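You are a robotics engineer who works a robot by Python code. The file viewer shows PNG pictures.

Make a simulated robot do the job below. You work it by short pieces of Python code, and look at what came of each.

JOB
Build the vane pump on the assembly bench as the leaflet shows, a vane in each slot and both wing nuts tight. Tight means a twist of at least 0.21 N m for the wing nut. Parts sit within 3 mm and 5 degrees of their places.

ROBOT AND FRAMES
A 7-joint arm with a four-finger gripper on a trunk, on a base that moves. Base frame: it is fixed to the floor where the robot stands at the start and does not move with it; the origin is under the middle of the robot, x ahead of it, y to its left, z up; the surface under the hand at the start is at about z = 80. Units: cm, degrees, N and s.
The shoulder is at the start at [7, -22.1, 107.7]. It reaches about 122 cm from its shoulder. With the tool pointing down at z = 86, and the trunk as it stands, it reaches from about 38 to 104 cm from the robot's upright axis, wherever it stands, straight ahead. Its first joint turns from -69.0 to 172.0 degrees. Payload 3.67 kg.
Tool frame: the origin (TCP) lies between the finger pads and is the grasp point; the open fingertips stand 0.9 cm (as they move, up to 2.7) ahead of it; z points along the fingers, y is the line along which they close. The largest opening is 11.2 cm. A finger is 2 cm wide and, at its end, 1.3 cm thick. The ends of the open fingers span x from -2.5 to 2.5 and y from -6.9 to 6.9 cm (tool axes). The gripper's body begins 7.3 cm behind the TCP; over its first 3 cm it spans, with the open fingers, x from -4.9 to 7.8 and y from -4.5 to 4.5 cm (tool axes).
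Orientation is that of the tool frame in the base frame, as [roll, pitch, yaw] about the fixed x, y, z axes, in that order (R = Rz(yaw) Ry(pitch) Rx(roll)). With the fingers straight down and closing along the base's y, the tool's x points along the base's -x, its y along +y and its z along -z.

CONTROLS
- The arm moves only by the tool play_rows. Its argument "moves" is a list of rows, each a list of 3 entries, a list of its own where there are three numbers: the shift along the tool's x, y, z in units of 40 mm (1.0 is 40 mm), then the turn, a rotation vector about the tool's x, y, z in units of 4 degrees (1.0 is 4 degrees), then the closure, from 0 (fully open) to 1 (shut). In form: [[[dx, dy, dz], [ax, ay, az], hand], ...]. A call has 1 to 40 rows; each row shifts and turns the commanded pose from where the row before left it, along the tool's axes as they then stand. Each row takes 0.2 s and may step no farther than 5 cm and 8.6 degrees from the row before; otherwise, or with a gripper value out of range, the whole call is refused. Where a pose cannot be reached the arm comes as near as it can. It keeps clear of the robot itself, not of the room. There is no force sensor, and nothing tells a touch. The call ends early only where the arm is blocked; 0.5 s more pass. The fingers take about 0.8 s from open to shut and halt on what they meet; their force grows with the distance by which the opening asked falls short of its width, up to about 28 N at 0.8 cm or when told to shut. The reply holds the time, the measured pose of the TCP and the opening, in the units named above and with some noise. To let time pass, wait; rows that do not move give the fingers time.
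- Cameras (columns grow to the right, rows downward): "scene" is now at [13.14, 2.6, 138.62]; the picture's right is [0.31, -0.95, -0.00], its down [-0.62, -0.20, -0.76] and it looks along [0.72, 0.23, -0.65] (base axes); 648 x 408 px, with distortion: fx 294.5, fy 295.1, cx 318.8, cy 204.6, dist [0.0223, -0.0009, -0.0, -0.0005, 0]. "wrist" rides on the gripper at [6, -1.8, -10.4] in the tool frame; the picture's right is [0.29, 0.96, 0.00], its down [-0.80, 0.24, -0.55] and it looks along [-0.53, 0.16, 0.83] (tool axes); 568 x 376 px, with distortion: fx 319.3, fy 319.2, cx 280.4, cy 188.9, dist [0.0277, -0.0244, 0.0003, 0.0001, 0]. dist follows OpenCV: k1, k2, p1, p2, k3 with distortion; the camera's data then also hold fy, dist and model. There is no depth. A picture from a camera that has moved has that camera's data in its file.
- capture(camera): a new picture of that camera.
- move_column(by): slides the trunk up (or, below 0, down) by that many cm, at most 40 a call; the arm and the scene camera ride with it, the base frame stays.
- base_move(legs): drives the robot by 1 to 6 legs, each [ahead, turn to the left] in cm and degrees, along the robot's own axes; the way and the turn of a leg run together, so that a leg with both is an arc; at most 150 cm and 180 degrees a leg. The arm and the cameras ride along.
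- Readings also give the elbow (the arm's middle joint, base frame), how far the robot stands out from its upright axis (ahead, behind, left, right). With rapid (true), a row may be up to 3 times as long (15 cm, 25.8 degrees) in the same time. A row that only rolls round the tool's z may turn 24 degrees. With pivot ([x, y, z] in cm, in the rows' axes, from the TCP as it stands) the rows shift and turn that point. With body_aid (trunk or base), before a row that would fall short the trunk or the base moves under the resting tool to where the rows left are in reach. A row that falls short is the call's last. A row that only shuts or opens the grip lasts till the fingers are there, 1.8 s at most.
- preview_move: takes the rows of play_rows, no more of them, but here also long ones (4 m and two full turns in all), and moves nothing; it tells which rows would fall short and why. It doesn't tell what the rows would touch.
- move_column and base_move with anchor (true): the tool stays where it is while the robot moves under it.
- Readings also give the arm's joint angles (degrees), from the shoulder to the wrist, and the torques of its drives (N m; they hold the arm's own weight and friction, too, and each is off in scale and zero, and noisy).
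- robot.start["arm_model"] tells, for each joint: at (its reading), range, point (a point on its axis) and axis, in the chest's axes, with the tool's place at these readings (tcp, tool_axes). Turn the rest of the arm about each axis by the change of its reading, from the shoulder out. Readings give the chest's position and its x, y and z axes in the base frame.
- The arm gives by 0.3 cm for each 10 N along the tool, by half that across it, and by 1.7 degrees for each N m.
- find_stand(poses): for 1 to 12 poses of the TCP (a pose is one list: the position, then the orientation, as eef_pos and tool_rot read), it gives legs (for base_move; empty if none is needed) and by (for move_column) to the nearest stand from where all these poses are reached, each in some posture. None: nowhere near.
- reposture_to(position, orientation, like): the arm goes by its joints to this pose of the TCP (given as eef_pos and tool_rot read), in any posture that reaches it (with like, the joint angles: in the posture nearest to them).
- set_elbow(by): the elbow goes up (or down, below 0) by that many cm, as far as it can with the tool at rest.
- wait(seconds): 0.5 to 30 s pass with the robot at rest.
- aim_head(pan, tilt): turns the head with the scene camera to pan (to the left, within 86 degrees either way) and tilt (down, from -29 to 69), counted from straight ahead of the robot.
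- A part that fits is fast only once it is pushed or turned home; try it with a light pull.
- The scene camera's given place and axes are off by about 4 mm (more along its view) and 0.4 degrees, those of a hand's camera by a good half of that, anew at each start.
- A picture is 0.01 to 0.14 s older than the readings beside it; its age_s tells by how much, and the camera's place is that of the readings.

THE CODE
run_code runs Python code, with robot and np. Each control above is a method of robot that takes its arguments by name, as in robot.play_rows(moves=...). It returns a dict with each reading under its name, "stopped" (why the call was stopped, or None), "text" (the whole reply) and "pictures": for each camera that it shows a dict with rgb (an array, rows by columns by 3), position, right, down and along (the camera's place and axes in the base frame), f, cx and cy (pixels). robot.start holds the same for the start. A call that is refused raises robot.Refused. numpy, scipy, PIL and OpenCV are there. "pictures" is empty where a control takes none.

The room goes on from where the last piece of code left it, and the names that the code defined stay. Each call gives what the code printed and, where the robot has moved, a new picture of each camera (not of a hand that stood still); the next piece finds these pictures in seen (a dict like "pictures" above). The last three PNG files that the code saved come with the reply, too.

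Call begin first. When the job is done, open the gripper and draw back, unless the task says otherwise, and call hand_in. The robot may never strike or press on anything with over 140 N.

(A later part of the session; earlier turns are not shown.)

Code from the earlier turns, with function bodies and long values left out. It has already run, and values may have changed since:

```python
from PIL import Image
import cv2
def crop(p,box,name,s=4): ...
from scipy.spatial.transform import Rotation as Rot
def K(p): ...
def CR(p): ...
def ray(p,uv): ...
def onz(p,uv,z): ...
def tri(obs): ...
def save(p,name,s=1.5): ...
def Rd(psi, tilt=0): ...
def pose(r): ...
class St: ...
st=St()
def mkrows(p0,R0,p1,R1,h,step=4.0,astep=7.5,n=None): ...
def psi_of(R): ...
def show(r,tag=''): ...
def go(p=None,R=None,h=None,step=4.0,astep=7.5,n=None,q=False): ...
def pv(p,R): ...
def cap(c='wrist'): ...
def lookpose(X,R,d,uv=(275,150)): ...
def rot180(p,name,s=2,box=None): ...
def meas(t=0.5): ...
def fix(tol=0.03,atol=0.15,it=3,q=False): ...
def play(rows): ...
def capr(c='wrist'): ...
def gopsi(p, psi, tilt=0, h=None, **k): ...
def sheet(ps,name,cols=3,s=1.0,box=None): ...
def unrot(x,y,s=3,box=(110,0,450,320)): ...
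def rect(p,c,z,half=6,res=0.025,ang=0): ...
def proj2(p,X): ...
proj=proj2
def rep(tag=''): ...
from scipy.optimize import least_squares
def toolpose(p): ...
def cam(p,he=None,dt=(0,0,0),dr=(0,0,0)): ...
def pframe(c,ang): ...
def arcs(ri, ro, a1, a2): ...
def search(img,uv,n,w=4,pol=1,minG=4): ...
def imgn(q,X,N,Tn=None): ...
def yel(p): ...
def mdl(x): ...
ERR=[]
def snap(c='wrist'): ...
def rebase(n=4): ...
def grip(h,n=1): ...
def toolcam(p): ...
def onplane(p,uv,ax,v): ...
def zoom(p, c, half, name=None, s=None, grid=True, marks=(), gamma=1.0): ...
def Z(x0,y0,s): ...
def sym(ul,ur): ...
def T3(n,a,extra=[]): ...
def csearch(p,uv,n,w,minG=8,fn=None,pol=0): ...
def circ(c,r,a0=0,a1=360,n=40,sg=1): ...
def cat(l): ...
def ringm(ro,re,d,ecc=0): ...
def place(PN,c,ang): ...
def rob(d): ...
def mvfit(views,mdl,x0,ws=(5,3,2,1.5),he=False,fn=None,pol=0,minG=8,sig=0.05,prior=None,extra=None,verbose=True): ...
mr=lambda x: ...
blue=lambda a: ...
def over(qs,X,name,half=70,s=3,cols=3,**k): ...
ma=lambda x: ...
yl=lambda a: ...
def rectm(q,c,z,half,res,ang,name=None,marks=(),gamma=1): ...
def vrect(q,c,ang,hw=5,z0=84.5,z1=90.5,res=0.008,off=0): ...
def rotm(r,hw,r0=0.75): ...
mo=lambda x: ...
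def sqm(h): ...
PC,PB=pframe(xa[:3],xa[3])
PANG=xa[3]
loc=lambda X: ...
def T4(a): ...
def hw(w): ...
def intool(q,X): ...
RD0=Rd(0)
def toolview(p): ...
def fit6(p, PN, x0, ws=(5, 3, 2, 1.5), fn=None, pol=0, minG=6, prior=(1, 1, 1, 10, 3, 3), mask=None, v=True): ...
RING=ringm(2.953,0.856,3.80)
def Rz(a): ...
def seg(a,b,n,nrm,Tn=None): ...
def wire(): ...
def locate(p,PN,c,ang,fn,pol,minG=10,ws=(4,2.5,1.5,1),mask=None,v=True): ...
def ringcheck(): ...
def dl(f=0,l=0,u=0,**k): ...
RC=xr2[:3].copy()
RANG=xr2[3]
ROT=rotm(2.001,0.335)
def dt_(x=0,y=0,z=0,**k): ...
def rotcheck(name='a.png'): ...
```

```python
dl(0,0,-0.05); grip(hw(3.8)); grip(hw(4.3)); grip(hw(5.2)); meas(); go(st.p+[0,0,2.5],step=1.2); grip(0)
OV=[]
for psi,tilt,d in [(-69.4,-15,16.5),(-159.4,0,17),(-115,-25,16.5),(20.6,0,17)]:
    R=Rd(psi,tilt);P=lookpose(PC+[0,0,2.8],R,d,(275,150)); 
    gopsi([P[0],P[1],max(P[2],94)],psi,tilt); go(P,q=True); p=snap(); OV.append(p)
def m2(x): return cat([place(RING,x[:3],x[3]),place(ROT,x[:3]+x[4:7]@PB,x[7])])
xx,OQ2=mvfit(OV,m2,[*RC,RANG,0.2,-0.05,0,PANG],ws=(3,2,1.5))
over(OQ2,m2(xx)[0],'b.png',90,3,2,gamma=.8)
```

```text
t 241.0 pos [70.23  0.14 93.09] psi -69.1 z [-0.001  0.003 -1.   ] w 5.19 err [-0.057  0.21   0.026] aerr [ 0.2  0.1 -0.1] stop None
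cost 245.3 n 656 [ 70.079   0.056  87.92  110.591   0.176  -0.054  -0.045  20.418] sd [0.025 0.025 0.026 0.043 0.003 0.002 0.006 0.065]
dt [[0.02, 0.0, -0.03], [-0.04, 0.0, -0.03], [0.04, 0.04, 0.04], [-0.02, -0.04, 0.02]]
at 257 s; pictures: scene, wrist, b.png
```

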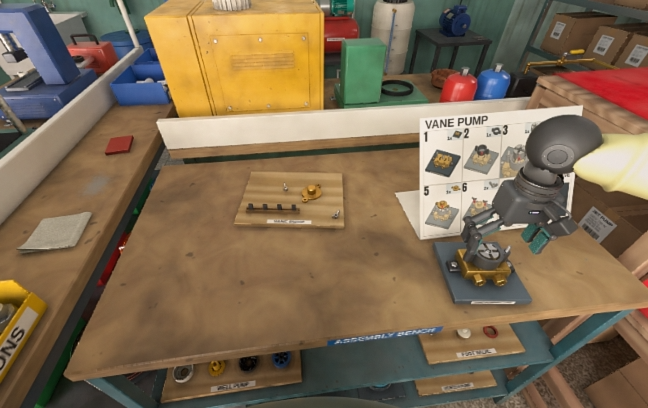

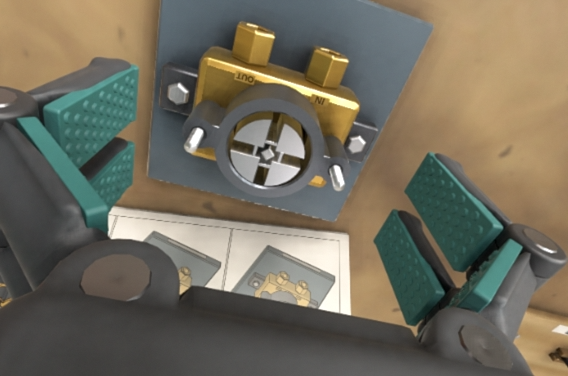

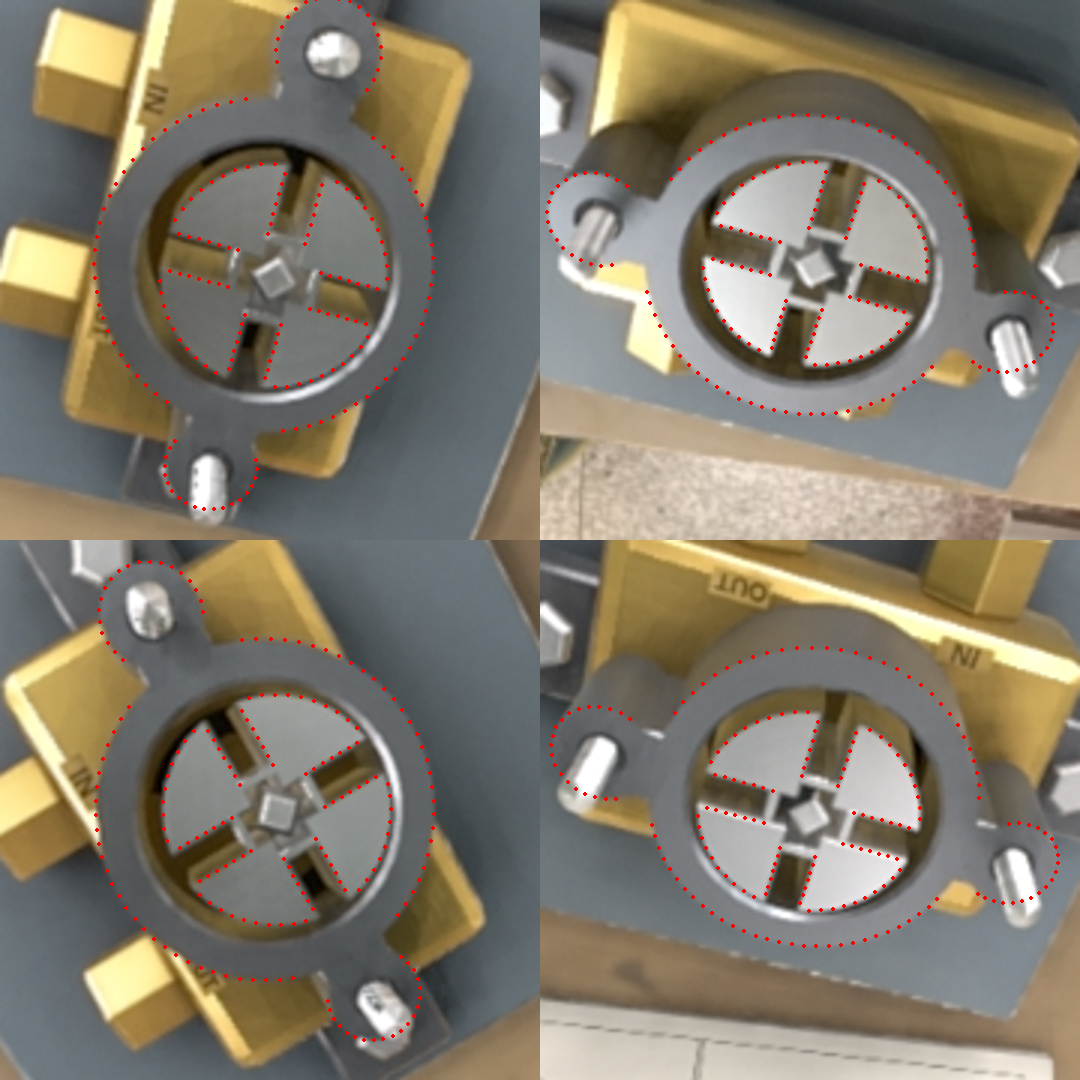

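```python
RC=(RC*0.6+xx[:3]*0.4); OC=RC+xx[4:7]@PB; OANG=xx[7]
go(st.p+[0,0,4],q=True)
VV=[]
gopsi([71,50,96],0,step=3.5,astep=6)
for X,psi,tilt,d in [([71.2,53.2,83],10,10,19),([71.2,53.2,83],5,-25,18),([72.4,49.4,83],-72,0,17),([70,57,83],-72,0,17),([71.2,53.2,83],-170,10,19)]:
    R=Rd(psi,tilt);P=lookpose(X,R,d,(275,110)); gopsi(P,psi,tilt); p=snap(); VV.append(p); print(P,ERR[-1])
zoom(VV[0],(280,110),(170,70),'a.png',4,gamma=.6);zoom(VV[1],(280,110),(170,70),'b.png',4,gamma=.6);zoom(VV[2],(280,110),(110,110),'c.png',5,gamma=.6);
```

```text
[69.74  53.334 90.27 ] [-0.111  0.204  0.011 -0.069  0.215  0.182]
[74.058 53.92  88.775] [-0.054  0.114  0.021 -0.018  0.069 -0.051]
[73.086 49.072 88.522] [ 0.016  0.08   0.049 -0.122 -0.026  0.249]
[70.686 56.672 88.522] [ 0.045  0.083 -0.024 -0.224 -0.034  0.208]
[72.66  53.066 90.27 ] [-0.129 -0.003  0.04  -0.01  -0.024  0.392]
zoom a.png x0,y0,s= 110 40 4
zoom b.png x0,y0,s= 110 40 4
zoom c.png x0,y0,s= 170 0 5
at 274 s; pictures: scene, wrist, a.png, b.png, c.png
```

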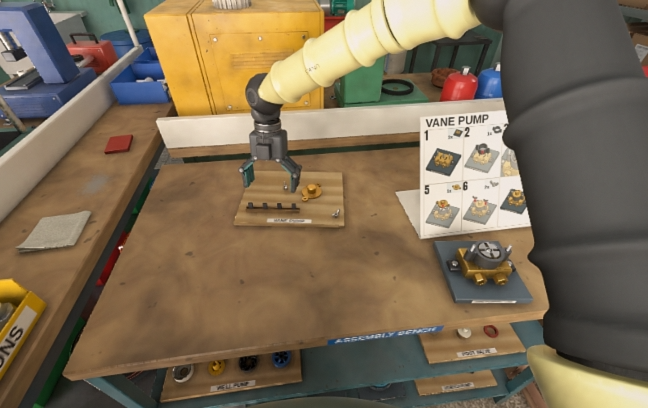

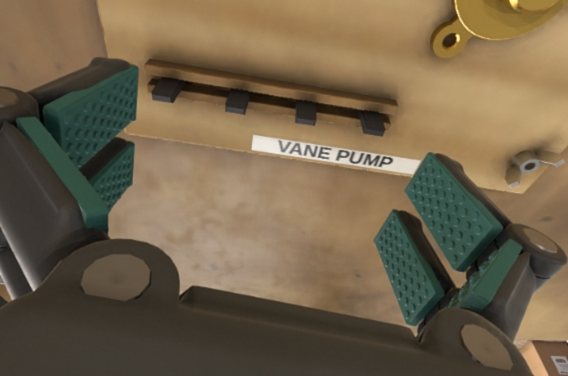

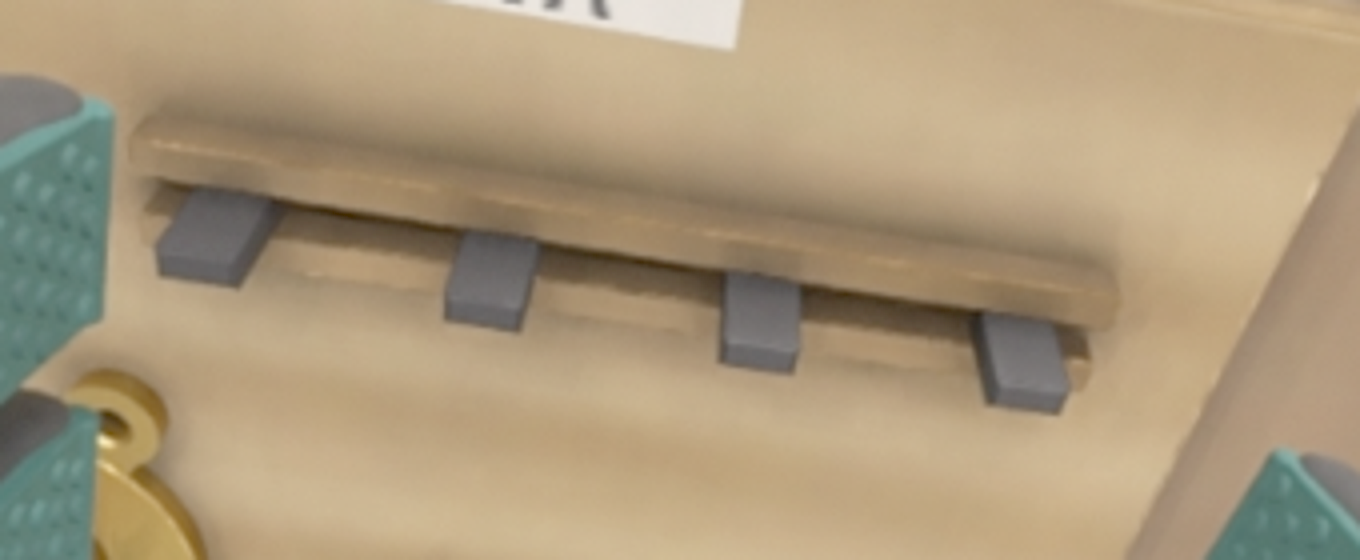

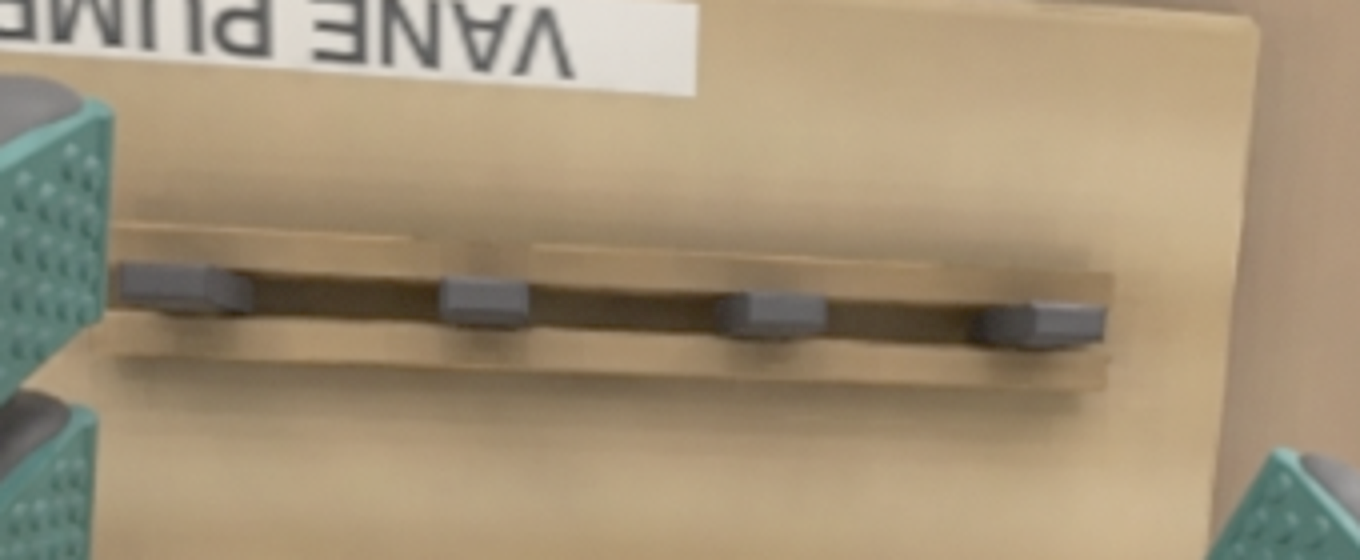

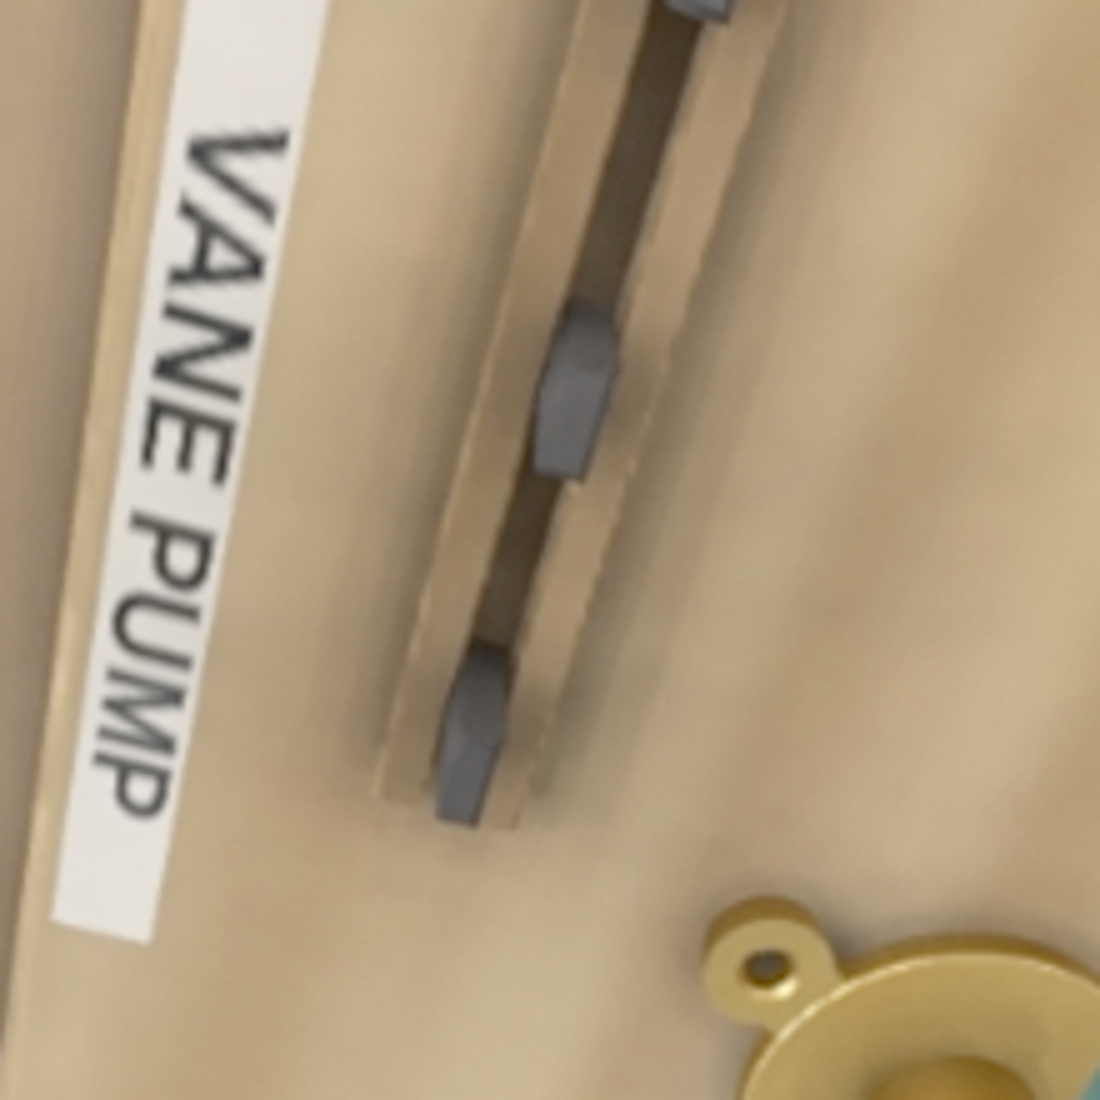

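```python
def boxsil(campos,c,R,hx,hy,H,zmin=None,bottom=False,n=6):
    # box with top centre c; returns points, outward normals, tangents of silhouette edges
    cl=(campos-c)@R; P=[];N=[];Tn=[]
    faces={('x',1):cl[0]>hx,('x',-1):cl[0]<-hx,('y',1):cl[1]>hy,('y',-1):cl[1]<-hy,('z',1):cl[2]>0,('z',-1):cl[2]<-H}
    return faces
def boxedges(faces,hx,hy,H,zr=(0.1,1.3),bottom=False,n=6):
    l=[]
    for s in (1,-1):
        if faces[('x',s)]!=faces[('z',1)]: l.append(seg([s*hx,-hy*.6,0],[s*hx,hy*.6,0],4,[s,0,.3]))
        if faces[('y',s)]!=faces[('z',1)]: l.append(seg([-hx*.75,s*hy,0],[hx*.75,s*hy,0],n,[0,s,.3]))
        if bottom:
            if faces[('x',s)]!=faces[('z',-1)]: l.append(seg([s*hx,-hy*.6,-H],[s*hx,hy*.6,-H],4,[s,0,-.3]))
            if faces[('y',s)]!=faces[('z',-1)]: l.append(seg([-hx*.75,s*hy,-H],[hx*.75,s*hy,-H],n,[0,s,-.3]))
        for t in (1,-1):
            if faces[('x',s)]!=faces[('y',t)]: l.append(seg([s*hx,t*hy,-zr[0]],[s*hx,t*hy,-zr[1]],n,[s,t,0]))
    return [np.concatenate([a[i] for a in l]) for i in range(3)]
rb=lambda a:a[...,0]-a[...,2]*0.6
def vanes_fit(views,x0,ws=(4,2.5,1.5,1)):
    # x: 4x(x,y,yaw), z, hx, hy
    nv=len(views); x=np.r_[x0,np.zeros(3*nv)]; m=len(x0)
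    def mod(x,k,faces):
        R=Rz(x[3*k+2]); c=np.array([x[3*k],x[3*k+1],x[12]]); P,N,Tn=boxedges(faces,x[13],x[14],2.7); return c+P@R.T,N@R.T,Tn@R.T
    for w in ws:
        O=[]
        for i,p in enumerate(views):
            q=cam(p,dt=x[m+3*i:m+3*i+3])
            for k in range(4):
                f=boxsil(q['position'],np.array([x[3*k],x[3*k+1],x[12]]),Rz(x[3*k+2]),x[13],x[14],2.7)
                X,N,Tn=mod(x,k,f); uv,n=imgn(q,X,N,Tn); e,ok,b=csearch(p,uv,n,w,10,rb,1); ok&=(uv[:,0]>140)&(uv[:,0]<410)&(uv[:,1]<270); O.append((i,k,f,e,n,ok))
        def res(x):
            qs=[cam(p,dt=x[m+3*i:m+3*i+3]) for i,p in enumerate(views)]
            return np.concatenate([rob(((proj(qs[i],mod(x,k,f)[0])-e)*n).sum(1)[ok]/max(.3,w/5)) for i,k,f,e,n,ok in O]+[x[m:]/.05,(x[:m]-x0)/3])
        s=least_squares(res,x,max_nfev=15); x=s.x
    print(x[:12].reshape(4,3),x[12:15],s.cost,sum(o[5].sum() for o in O)); qs=[cam(p,dt=x[m+3*i:m+3*i+3]) for i,p in enumerate(views)]
    return x[:m],[np.concatenate([proj(qs[i],mod(x,k,f)[0]) for j,k,f,e,n,ok in O if j==i]) for i in range(nv)]
VV=[cam(v) for v in VV]
za=Z(110,40,4)
for a,b in [((199,271),(165,280)),((484,313),(485,300)),((758,357),(782,310)),((1026,397),(1068,320))]: print(tri([(VV[0],za(*a)),(VV[1],za(*b))]))
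x0=np.r_[73.05,47.6,108,71.8,51.35,108,70.55,55.15,108,69.3,58.9,108,83.8,.58,.25]
xv,uvs=vanes_fit(VV,x0)
zoom(VV[0],(280,110),(170,70),'a.png',4,gamma=.6,marks=[(uvs[0],'red')]);zoom(VV[2],(280,110),(70,110),'c.png',5,gamma=.6,marks=[(uvs[2],'red')]);
```

```text
(array([73.185, 47.62 , 83.93 ]), [array([-0.7, -0.1]), array([0.8, 0.2])])
(array([71.997, 51.391, 83.761]), [array([-0.3, -0.1]), array([0.4, 0.1])])
(array([70.724, 55.143, 83.839]), [array([-0.3, -0.1]), array([0.4, 0.1])])
(array([69.449, 58.922, 83.857]), [array([0.2, 0.1]), array([-0.2, -0. ])])
[[ 73.284  47.517 107.354]
 [ 72.021  51.343 107.154]
 [ 70.757  55.157 107.631]
 [ 69.492  58.983 107.231]] [83.732  0.566  0.298] 91.60115895880588 316
zoom a.png x0,y0,s= 110 40 4
zoom c.png x0,y0,s= 210 0 5
at 274 s; pictures: a.png, c.png
```

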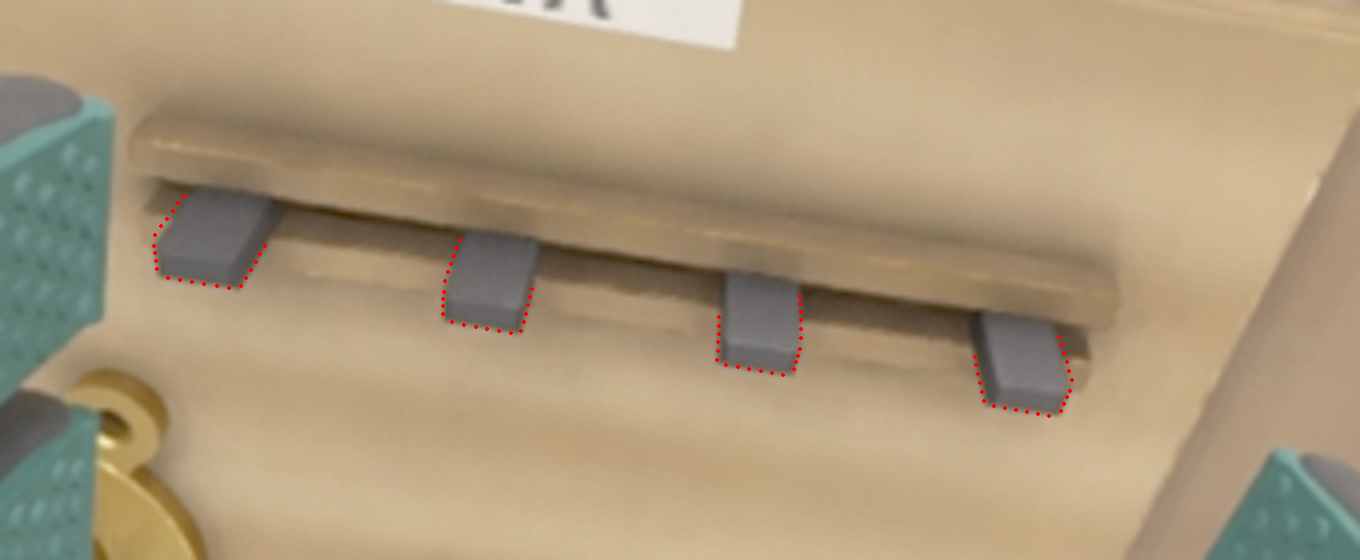

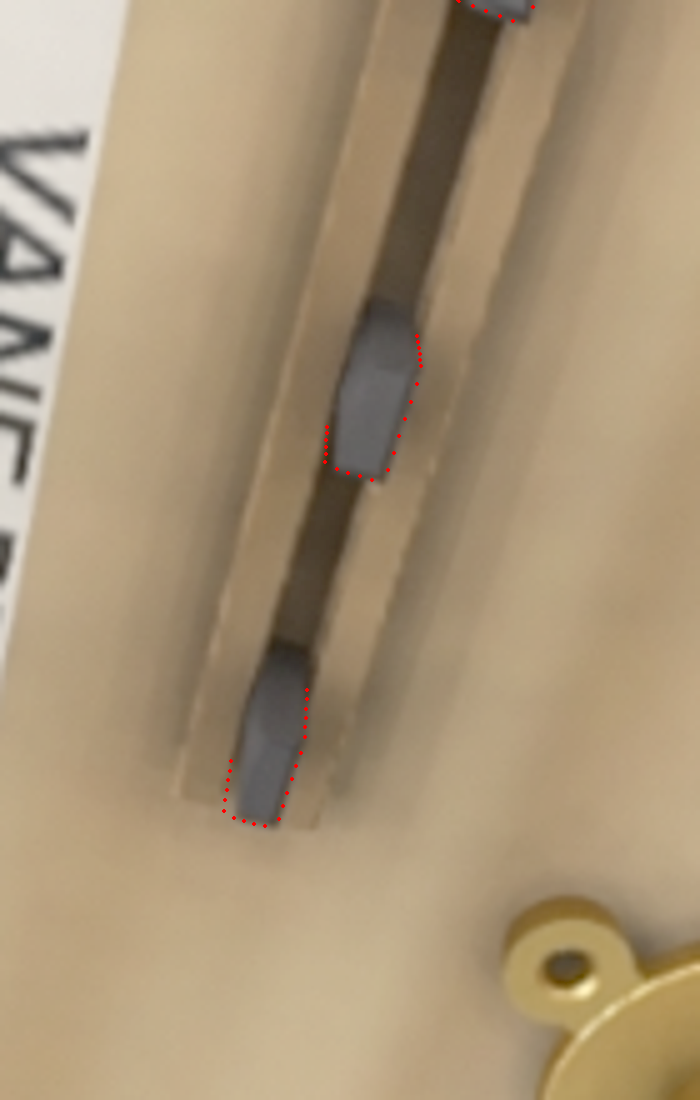

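```python
VA=108.3; VP=[np.array([xv[3*k],xv[3*k+1],83.8]) for k in range(4)]
VHX,VHY,VH=0.55,0.25,2.65
lum=lambda a:a.mean(-1)
def vane_model(tv,x,zr=(0.1,1.3),bottom=False):
    R=Rot.from_euler('zxy',x[3:6],degrees=True).as_matrix()
    f=boxsil(tv['position'],np.array(x[:3]),R,VHX,VHY,VH); return boxedges(f,VHX,VHY,VH,zr,bottom)
def boxwire(x):
    R=Rot.from_euler('zxy',x[3:6],degrees=True).as_matrix(); c=np.array([[a*VHX,b*VHY,-h] for h in (0,VH) for a,b in ((1,1),(1,-1),(-1,-1),(-1,1))])@R.T+x[:3]
    return [c[[0,1,2,3,0]],c[[4,5,6,7,4]],c[[0,4]],c[[1,5]],c[[2,6]],c[[3,7]]]
VX=-1.95
def vane_hover(k):
    psi=VA-180; P=VP[k]-Rz(psi)@[VX,-0.02,0]
    gopsi([P[0],P[1],max(st.p[2],89)],psi,h=hw(1.7),step=3.5,astep=6); go([P[0],P[1],87.3],step=1.5,q=True); go([P[0],P[1],85.8],step=.75,q=True)
    return vane_see()
def vane_see(x0=None,name='a.png'):
    p=snap(); tv=toolview(p); x0=np.array([VX,-0.02,83.8-p['T'][0][2],0,0,0]) if x0 is None else x0
    x,X,inl=fit6(tv,vane_model(tv,x0),x0,ws=(5,3,2),fn=lum,pol=1,minG=4,prior=(.3,.3,.03,1,.3,.3))
    print('T',p['T'][0],'cmd',st.p,'w',p['w'])
    zoom(p,(290,100),(50,50),name,10,gamma=.6,marks=[(proj(tv,w),'red','l') for w in boxwire(x)]); return p,x
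p,x=vane_hover(0)
```

```text
fit [-2.002  0.102 -2.    -0.024  0.116  0.043] sd [0.015 0.008 0.03  0.742 0.296 0.299] inl 13 / 22
T [73.868 45.691 85.8  ] cmd [73.915 45.672 85.8  ] w 1.74
zoom a.png x0,y0,s= 240 50 10
at 280 s; pictures: scene, wrist, a.png
```

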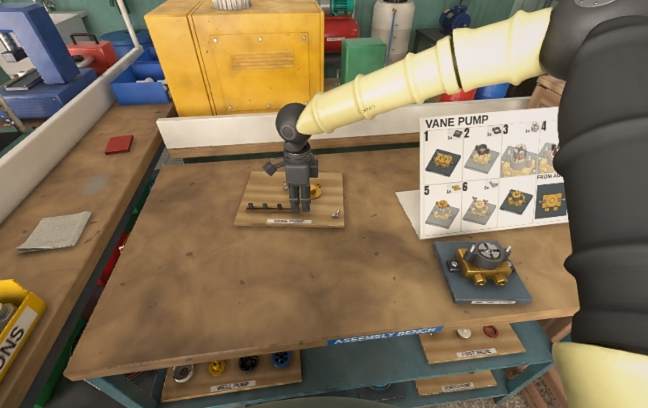

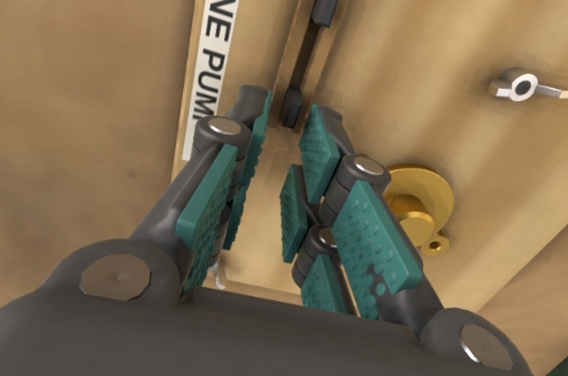

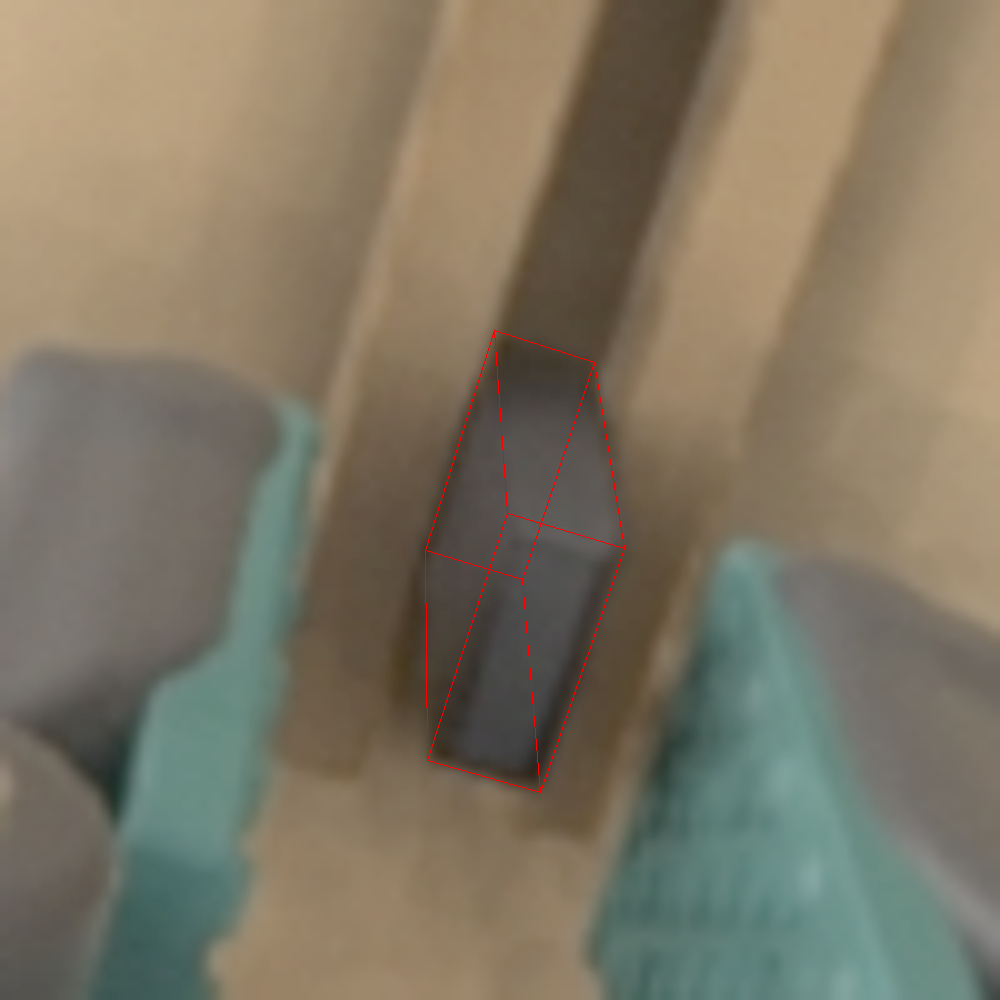

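```python
dt_(-0.02,0.1,0); p,x=vane_see()
for w in (1.1,0.7,0): print(grip(hw(w)))
p,x=vane_see(np.r_[x[0],-0.01,x[2:]],'b.png')
go(st.p+[0,0,1.5],step=.5,q=True); go(st.p+[0,0,3],step=1.5,q=True)
p,x=vane_see(x,'c.png')
```

```text
fit [-1.922  0.08  -1.96  -0.629  0.13   0.053] sd [0.015 0.009 0.03  0.762 0.293 0.299] inl 15 / 22
T [73.812 45.779 85.763] cmd [74.004 45.722 85.8  ] w 1.74
zoom a.png x0,y0,s= 240 50 10
1.05
0.77
0.52
fit [-1.944 -0.053 -1.958 -0.996  0.159  0.06 ] sd [0.017 0.008 0.03  0.77  0.297 0.3  ] inl 10 / 22
T [73.829 45.706 85.821] cmd [74.004 45.722 85.8  ] w 0.52
zoom b.png x0,y0,s= 240 50 10
fit [-1.946 -0.045 -1.956 -1.223  0.245  0.089] sd [0.017 0.008 0.03  0.769 0.295 0.299] inl 11 / 22
T [73.942 45.745 90.407] cmd [74.004 45.722 90.3  ] w 0.52
zoom c.png x0,y0,s= 240 50 10
at 286 s; pictures: scene, wrist, a.png, b.png, c.png
```

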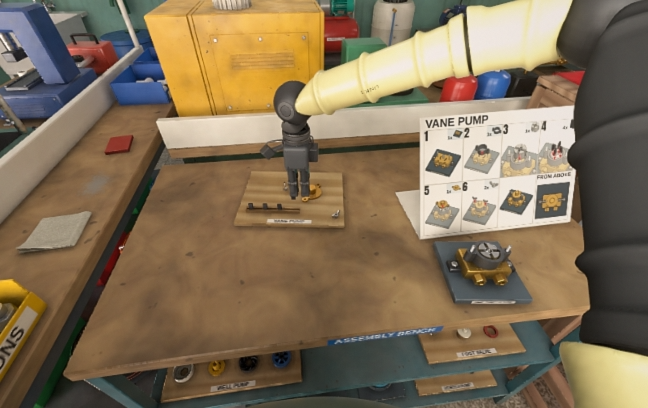

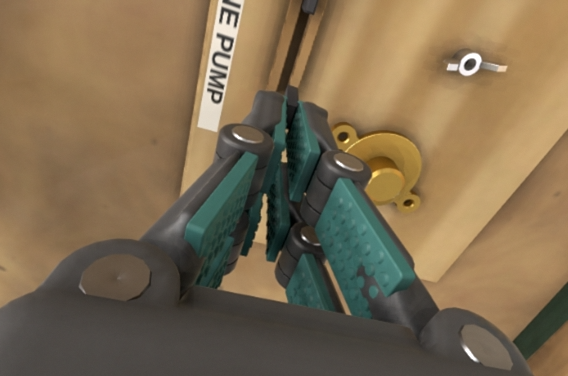

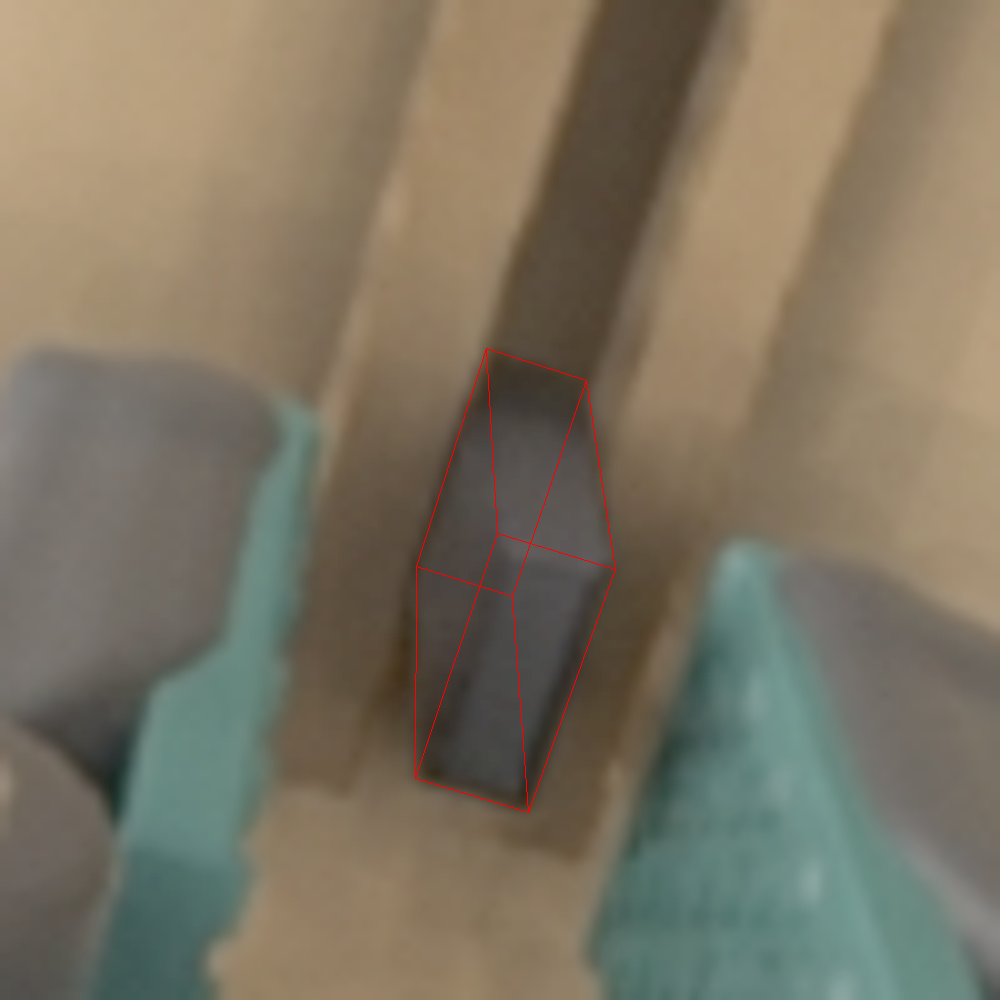

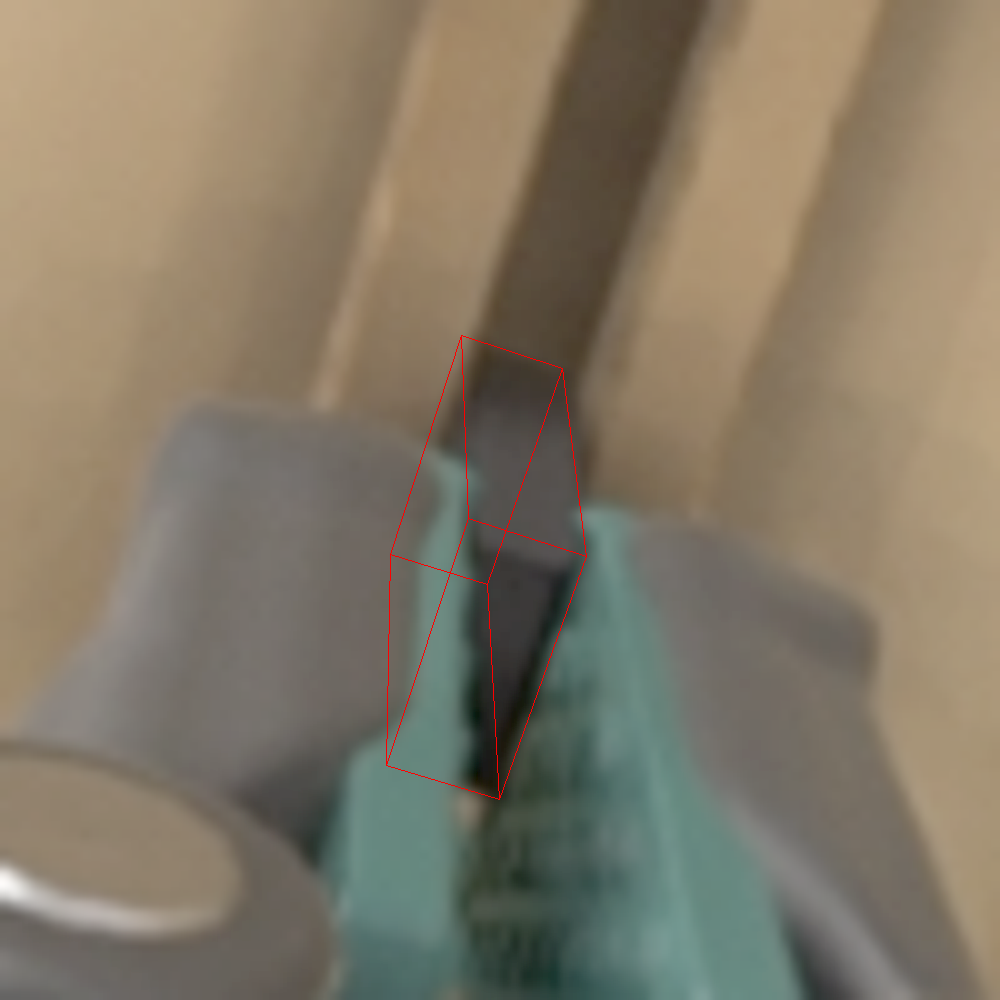

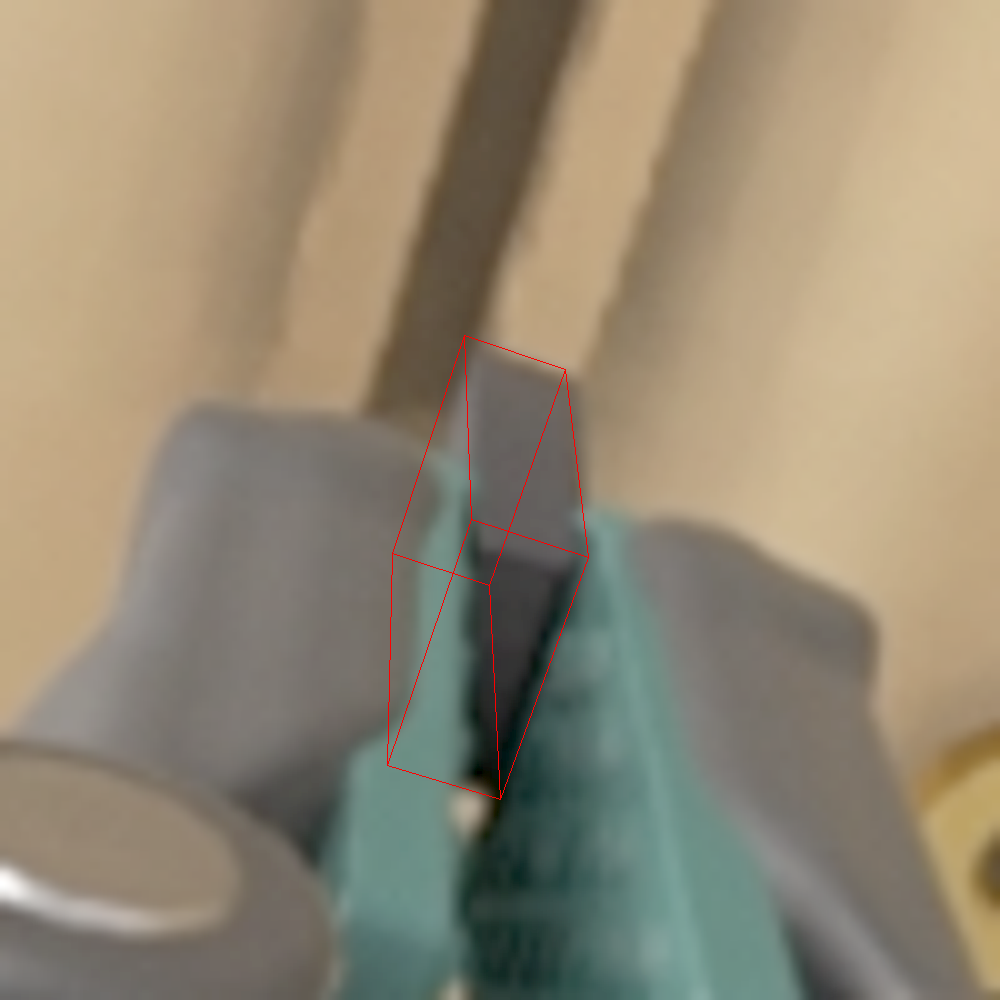

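```python
def vbottom(p,uv,zb=-4.62):
    tv=toolview(p); return onplane(tv,uv,2,zb)+[VHX,0,0]
VB=vbottom(p,Z(240,50,10)(523,363)); print(VB)
# pump landmark model (ring + rotor) in the ring's frame
def build_PM():
    P,N=place(ROT,(OC-RC)@Rz(RANG),OANG-RANG); return cat([RING,(P,N)])
PM=build_PM()
def slot(k,r): 
    a=OANG+90*k; return OC+Rz(a)@[r,0,0],a
def vane_over(k,r,hgt=0.4):
    S,a=slot(k,r); psi=a-180
    if psi>60: psi-=360
    P=S+[0,0,hgt]-Rz(psi)@VB
    go([*st.p[:2],96.5],q=True); gopsi([P[0],P[1],96.5],psi,step=3.5,astep=6); go(P+[0,0,1],step=1.5,q=True); go(P,step=.5,q=True)
    st.slot=(k,r); return vcheck()
def hidden_mask(p,e,n):
    # drop edge points that fall on the closed fingers
    u=np.clip(np.round(e).astype(int),0,[567,375]); return ~FM[u[:,1],u[:,0]]
FM=np.zeros((376,568),np.uint8); cv2.fillPoly(FM,[np.array([(254,87),(286,82),(302,84),(302,97),(330,103),(335,140),(370,156),(440,310),(568,320),(568,376),(0,376),(0,290),(140,235),(218,128),(246,115)])],1); FM=FM>0
def vcheck(name='a.png'):
    p=snap(); t,X=locate(p,PM,RC,RANG,None,0,5,mask=hidden_mask,v=False,ws=(5,3,2,1.2))
    S,a=slot(*st.slot); Rw=p['T'][1]@RD0.T; b=t+Rw@VB; e=(b-S)@Rz(a); st.e=e; st.t=t
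    print('vane bottom rel slot (out,side,up)',e,'yaw %.2f'%((psi_of(p['T'][1])+180-a+180)%360-180),'inl',len(X),'shift',t-p['T'][0],'lag %.2f'%(t[2]-st.p[2]),'w',p['w'])
    q=cam(p,dt=t-p['T'][0]); tv=toolview(p)
    import io,contextlib
    with contextlib.redirect_stdout(io.StringIO()):
        zoom(p,(290,95),(90,75),name,6,marks=[(proj(q,place(PM,RC,RANG)[0]),'yellow'),(proj(p,X),'red')]+[(proj(tv,w),'lime','l') for w in boxwire(np.r_[VB+[0,0,VH],0,0,0])[:1]+boxwire(np.r_[VB+[0,0,VH],0,0,0])[1:2]],gamma=.7)
    return p
def ds(o=0,s=0,u=0,**k): return go(st.p+Rz(slot(*st.slot)[1])@[o,s,u],q=True,**k)
p=vane_over(1,1.48)
```

```text
[-1.91  0.03 -4.62]
vane bottom rel slot (out,side,up) [-0.035  0.039  0.426] yaw 0.11 inl 43 shift [0.017 0.019 0.017] lag 0.03 w 0.52
at 292 s; pictures: scene, wrist, a.png
```

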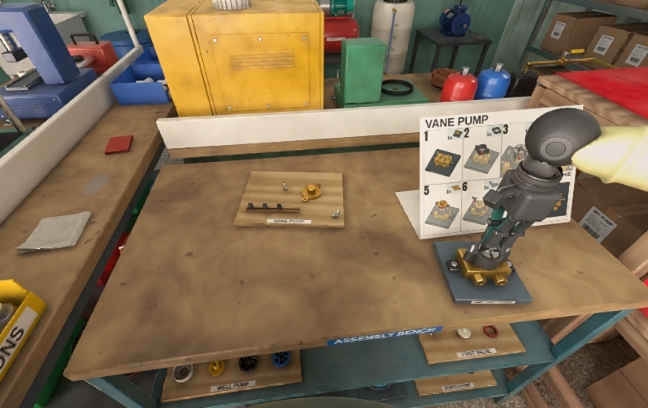

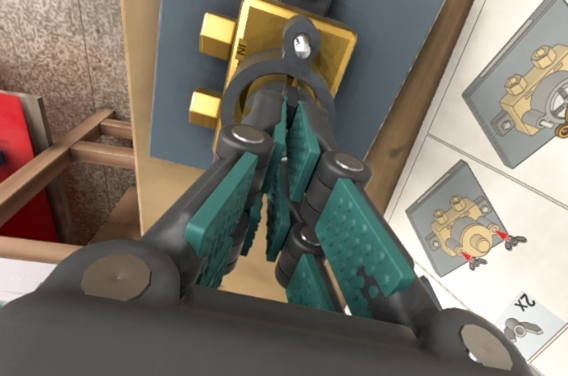

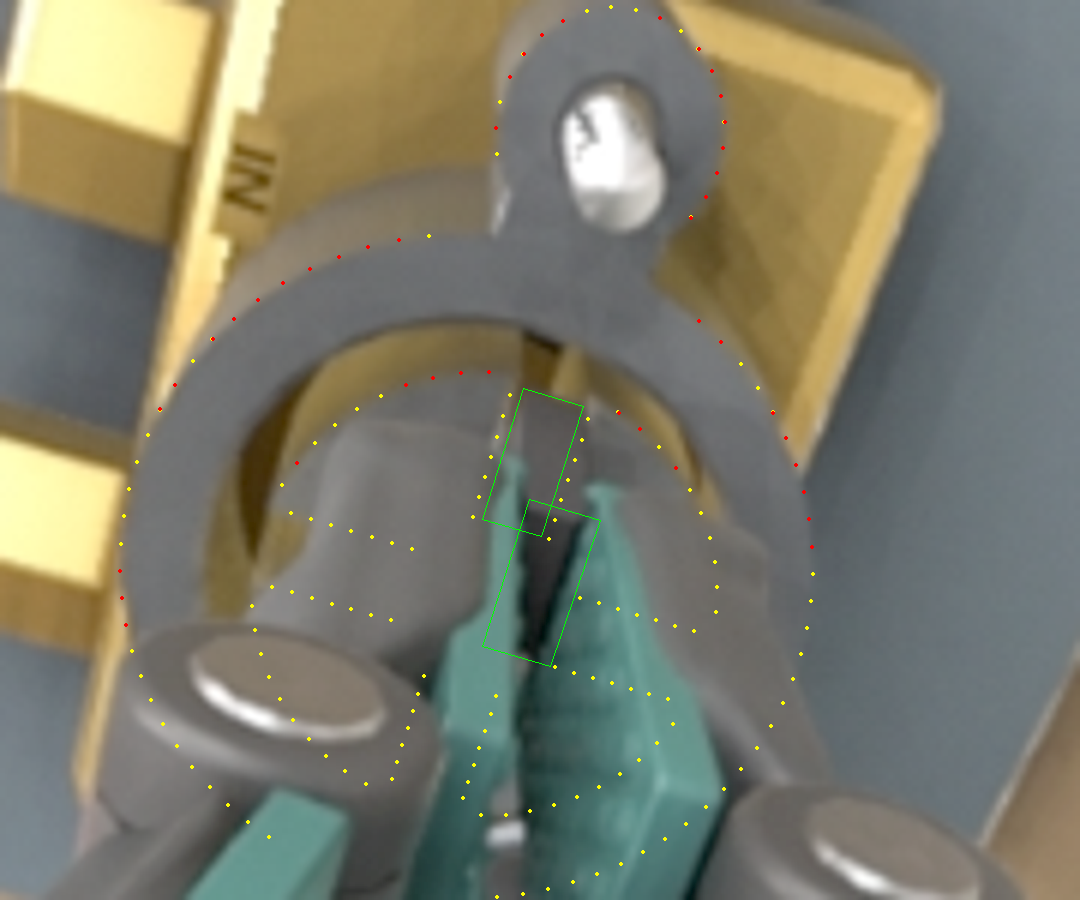

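```python
def vdown(steps,gain=0.5):
    for d in steps:
        e=st.e; corr=-gain*np.clip(e[:2],-.15,.15)*(np.abs(e[:2])>0.03)
        ds(corr[0],corr[1],-d,n=2); p=vcheck()
        if st.t[2]-st.p[2]>0.25: print('LAG'); break
    return p
p=vdown((0.25,0.25,0.25))
```

```text
vane bottom rel slot (out,side,up) [ 0.016 -0.002  0.176] yaw 0.10 inl 39 shift [-0.042  0.035  0.009] lag 0.03 w 0.52
vane bottom rel slot (out,side,up) [-0.006 -0.035 -0.142] yaw 0.08 inl 38 shift [-0.013  0.11   0.044] lag -0.04 w 0.52
vane bottom rel slot (out,side,up) [ 0.019 -0.058 -0.398] yaw 0.11 inl 38 shift [ 0.037  0.012 -0.049] lag -0.04 w 0.52
at 296 s; pictures: scene, wrist, a.png
```

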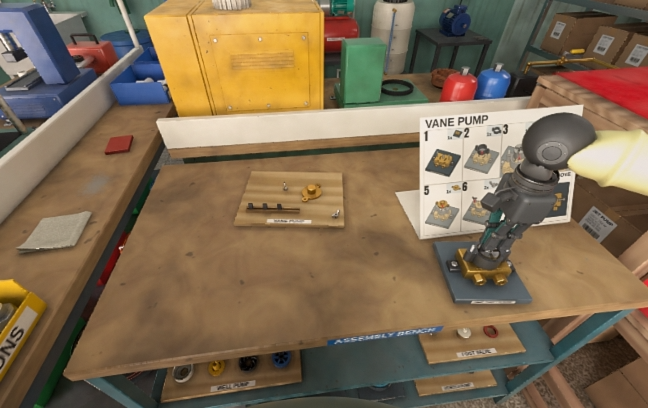

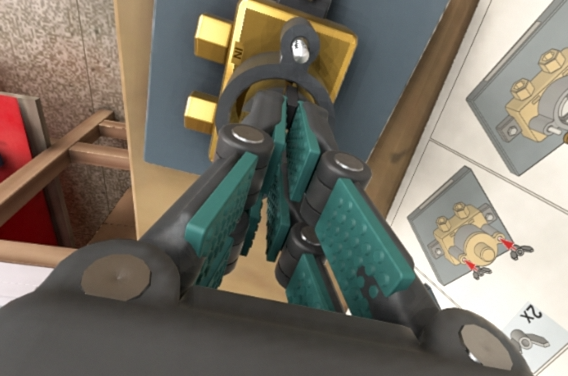

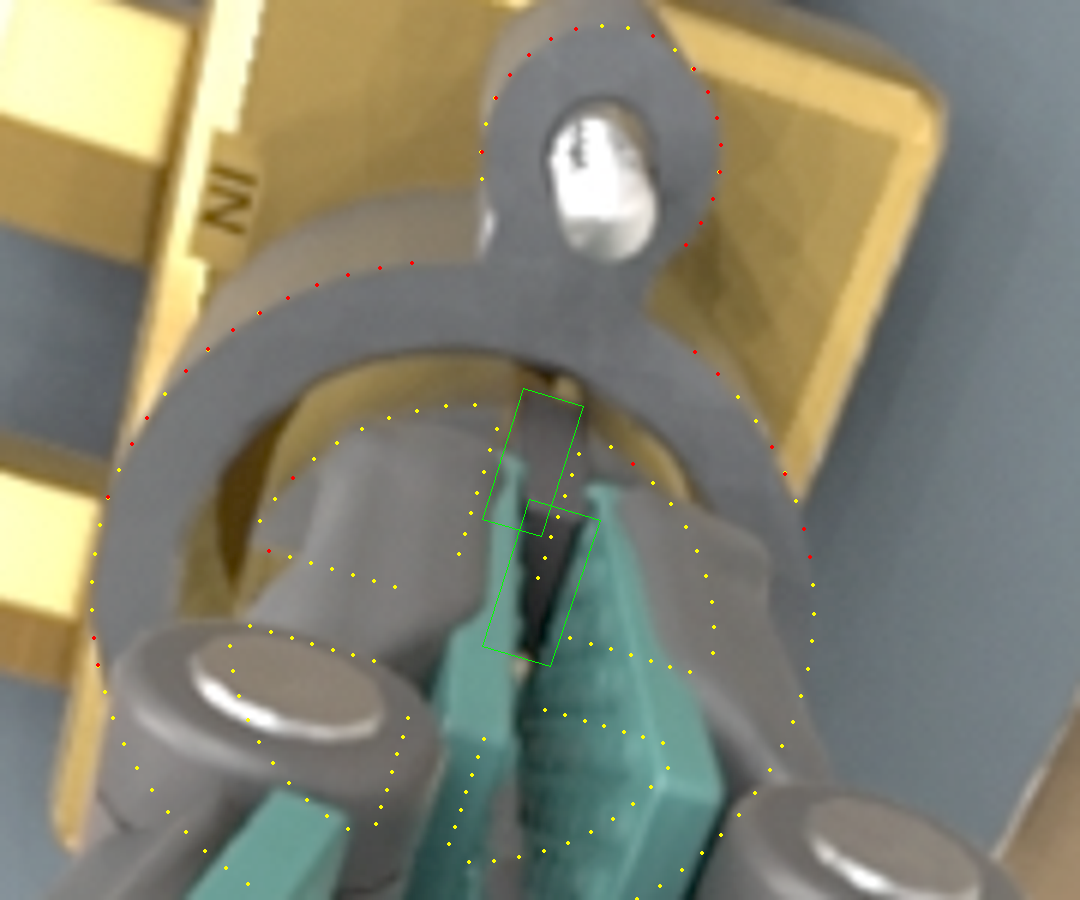

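```python
p=vdown((0.45,0.45,0.4))
def vrelease():
    grip(hw(1.0)); grip(hw(1.7)); meas(); go(st.p+[0,0,2],step=1,q=True); grip(hw(6)); p=snap()
    t,X=locate(p,PM,RC,RANG,None,0,5,v=False); q=cam(p,dt=t-p['T'][0])
    im=rect(q,OC,OC[2],3.2,.007,OANG)[0]; Image.fromarray((255*(im/255.)**.7).astype(np.uint8)).save('b.png'); return q
if st.e[2]<-1.55 and st.t[2]-st.p[2]<0.2: q=vrelease()
```

```text
vane bottom rel slot (out,side,up) [-0.005 -0.002 -0.851] yaw 0.09 inl 36 shift [-0.043 -0.044  0.003] lag -0.04 w 0.52
vane bottom rel slot (out,side,up) [-0.026  0.067 -1.314] yaw 0.02 inl 34 shift [-0.01   0.058 -0.01 ] lag -0.06 w 0.52
vane bottom rel slot (out,side,up) [-0.059 -0.019 -1.809] yaw 0.11 inl 35 shift [-0.051  0.074 -0.023] lag -0.15 w 0.52
at 304 s; pictures: scene, wrist, a.png, b.png
```

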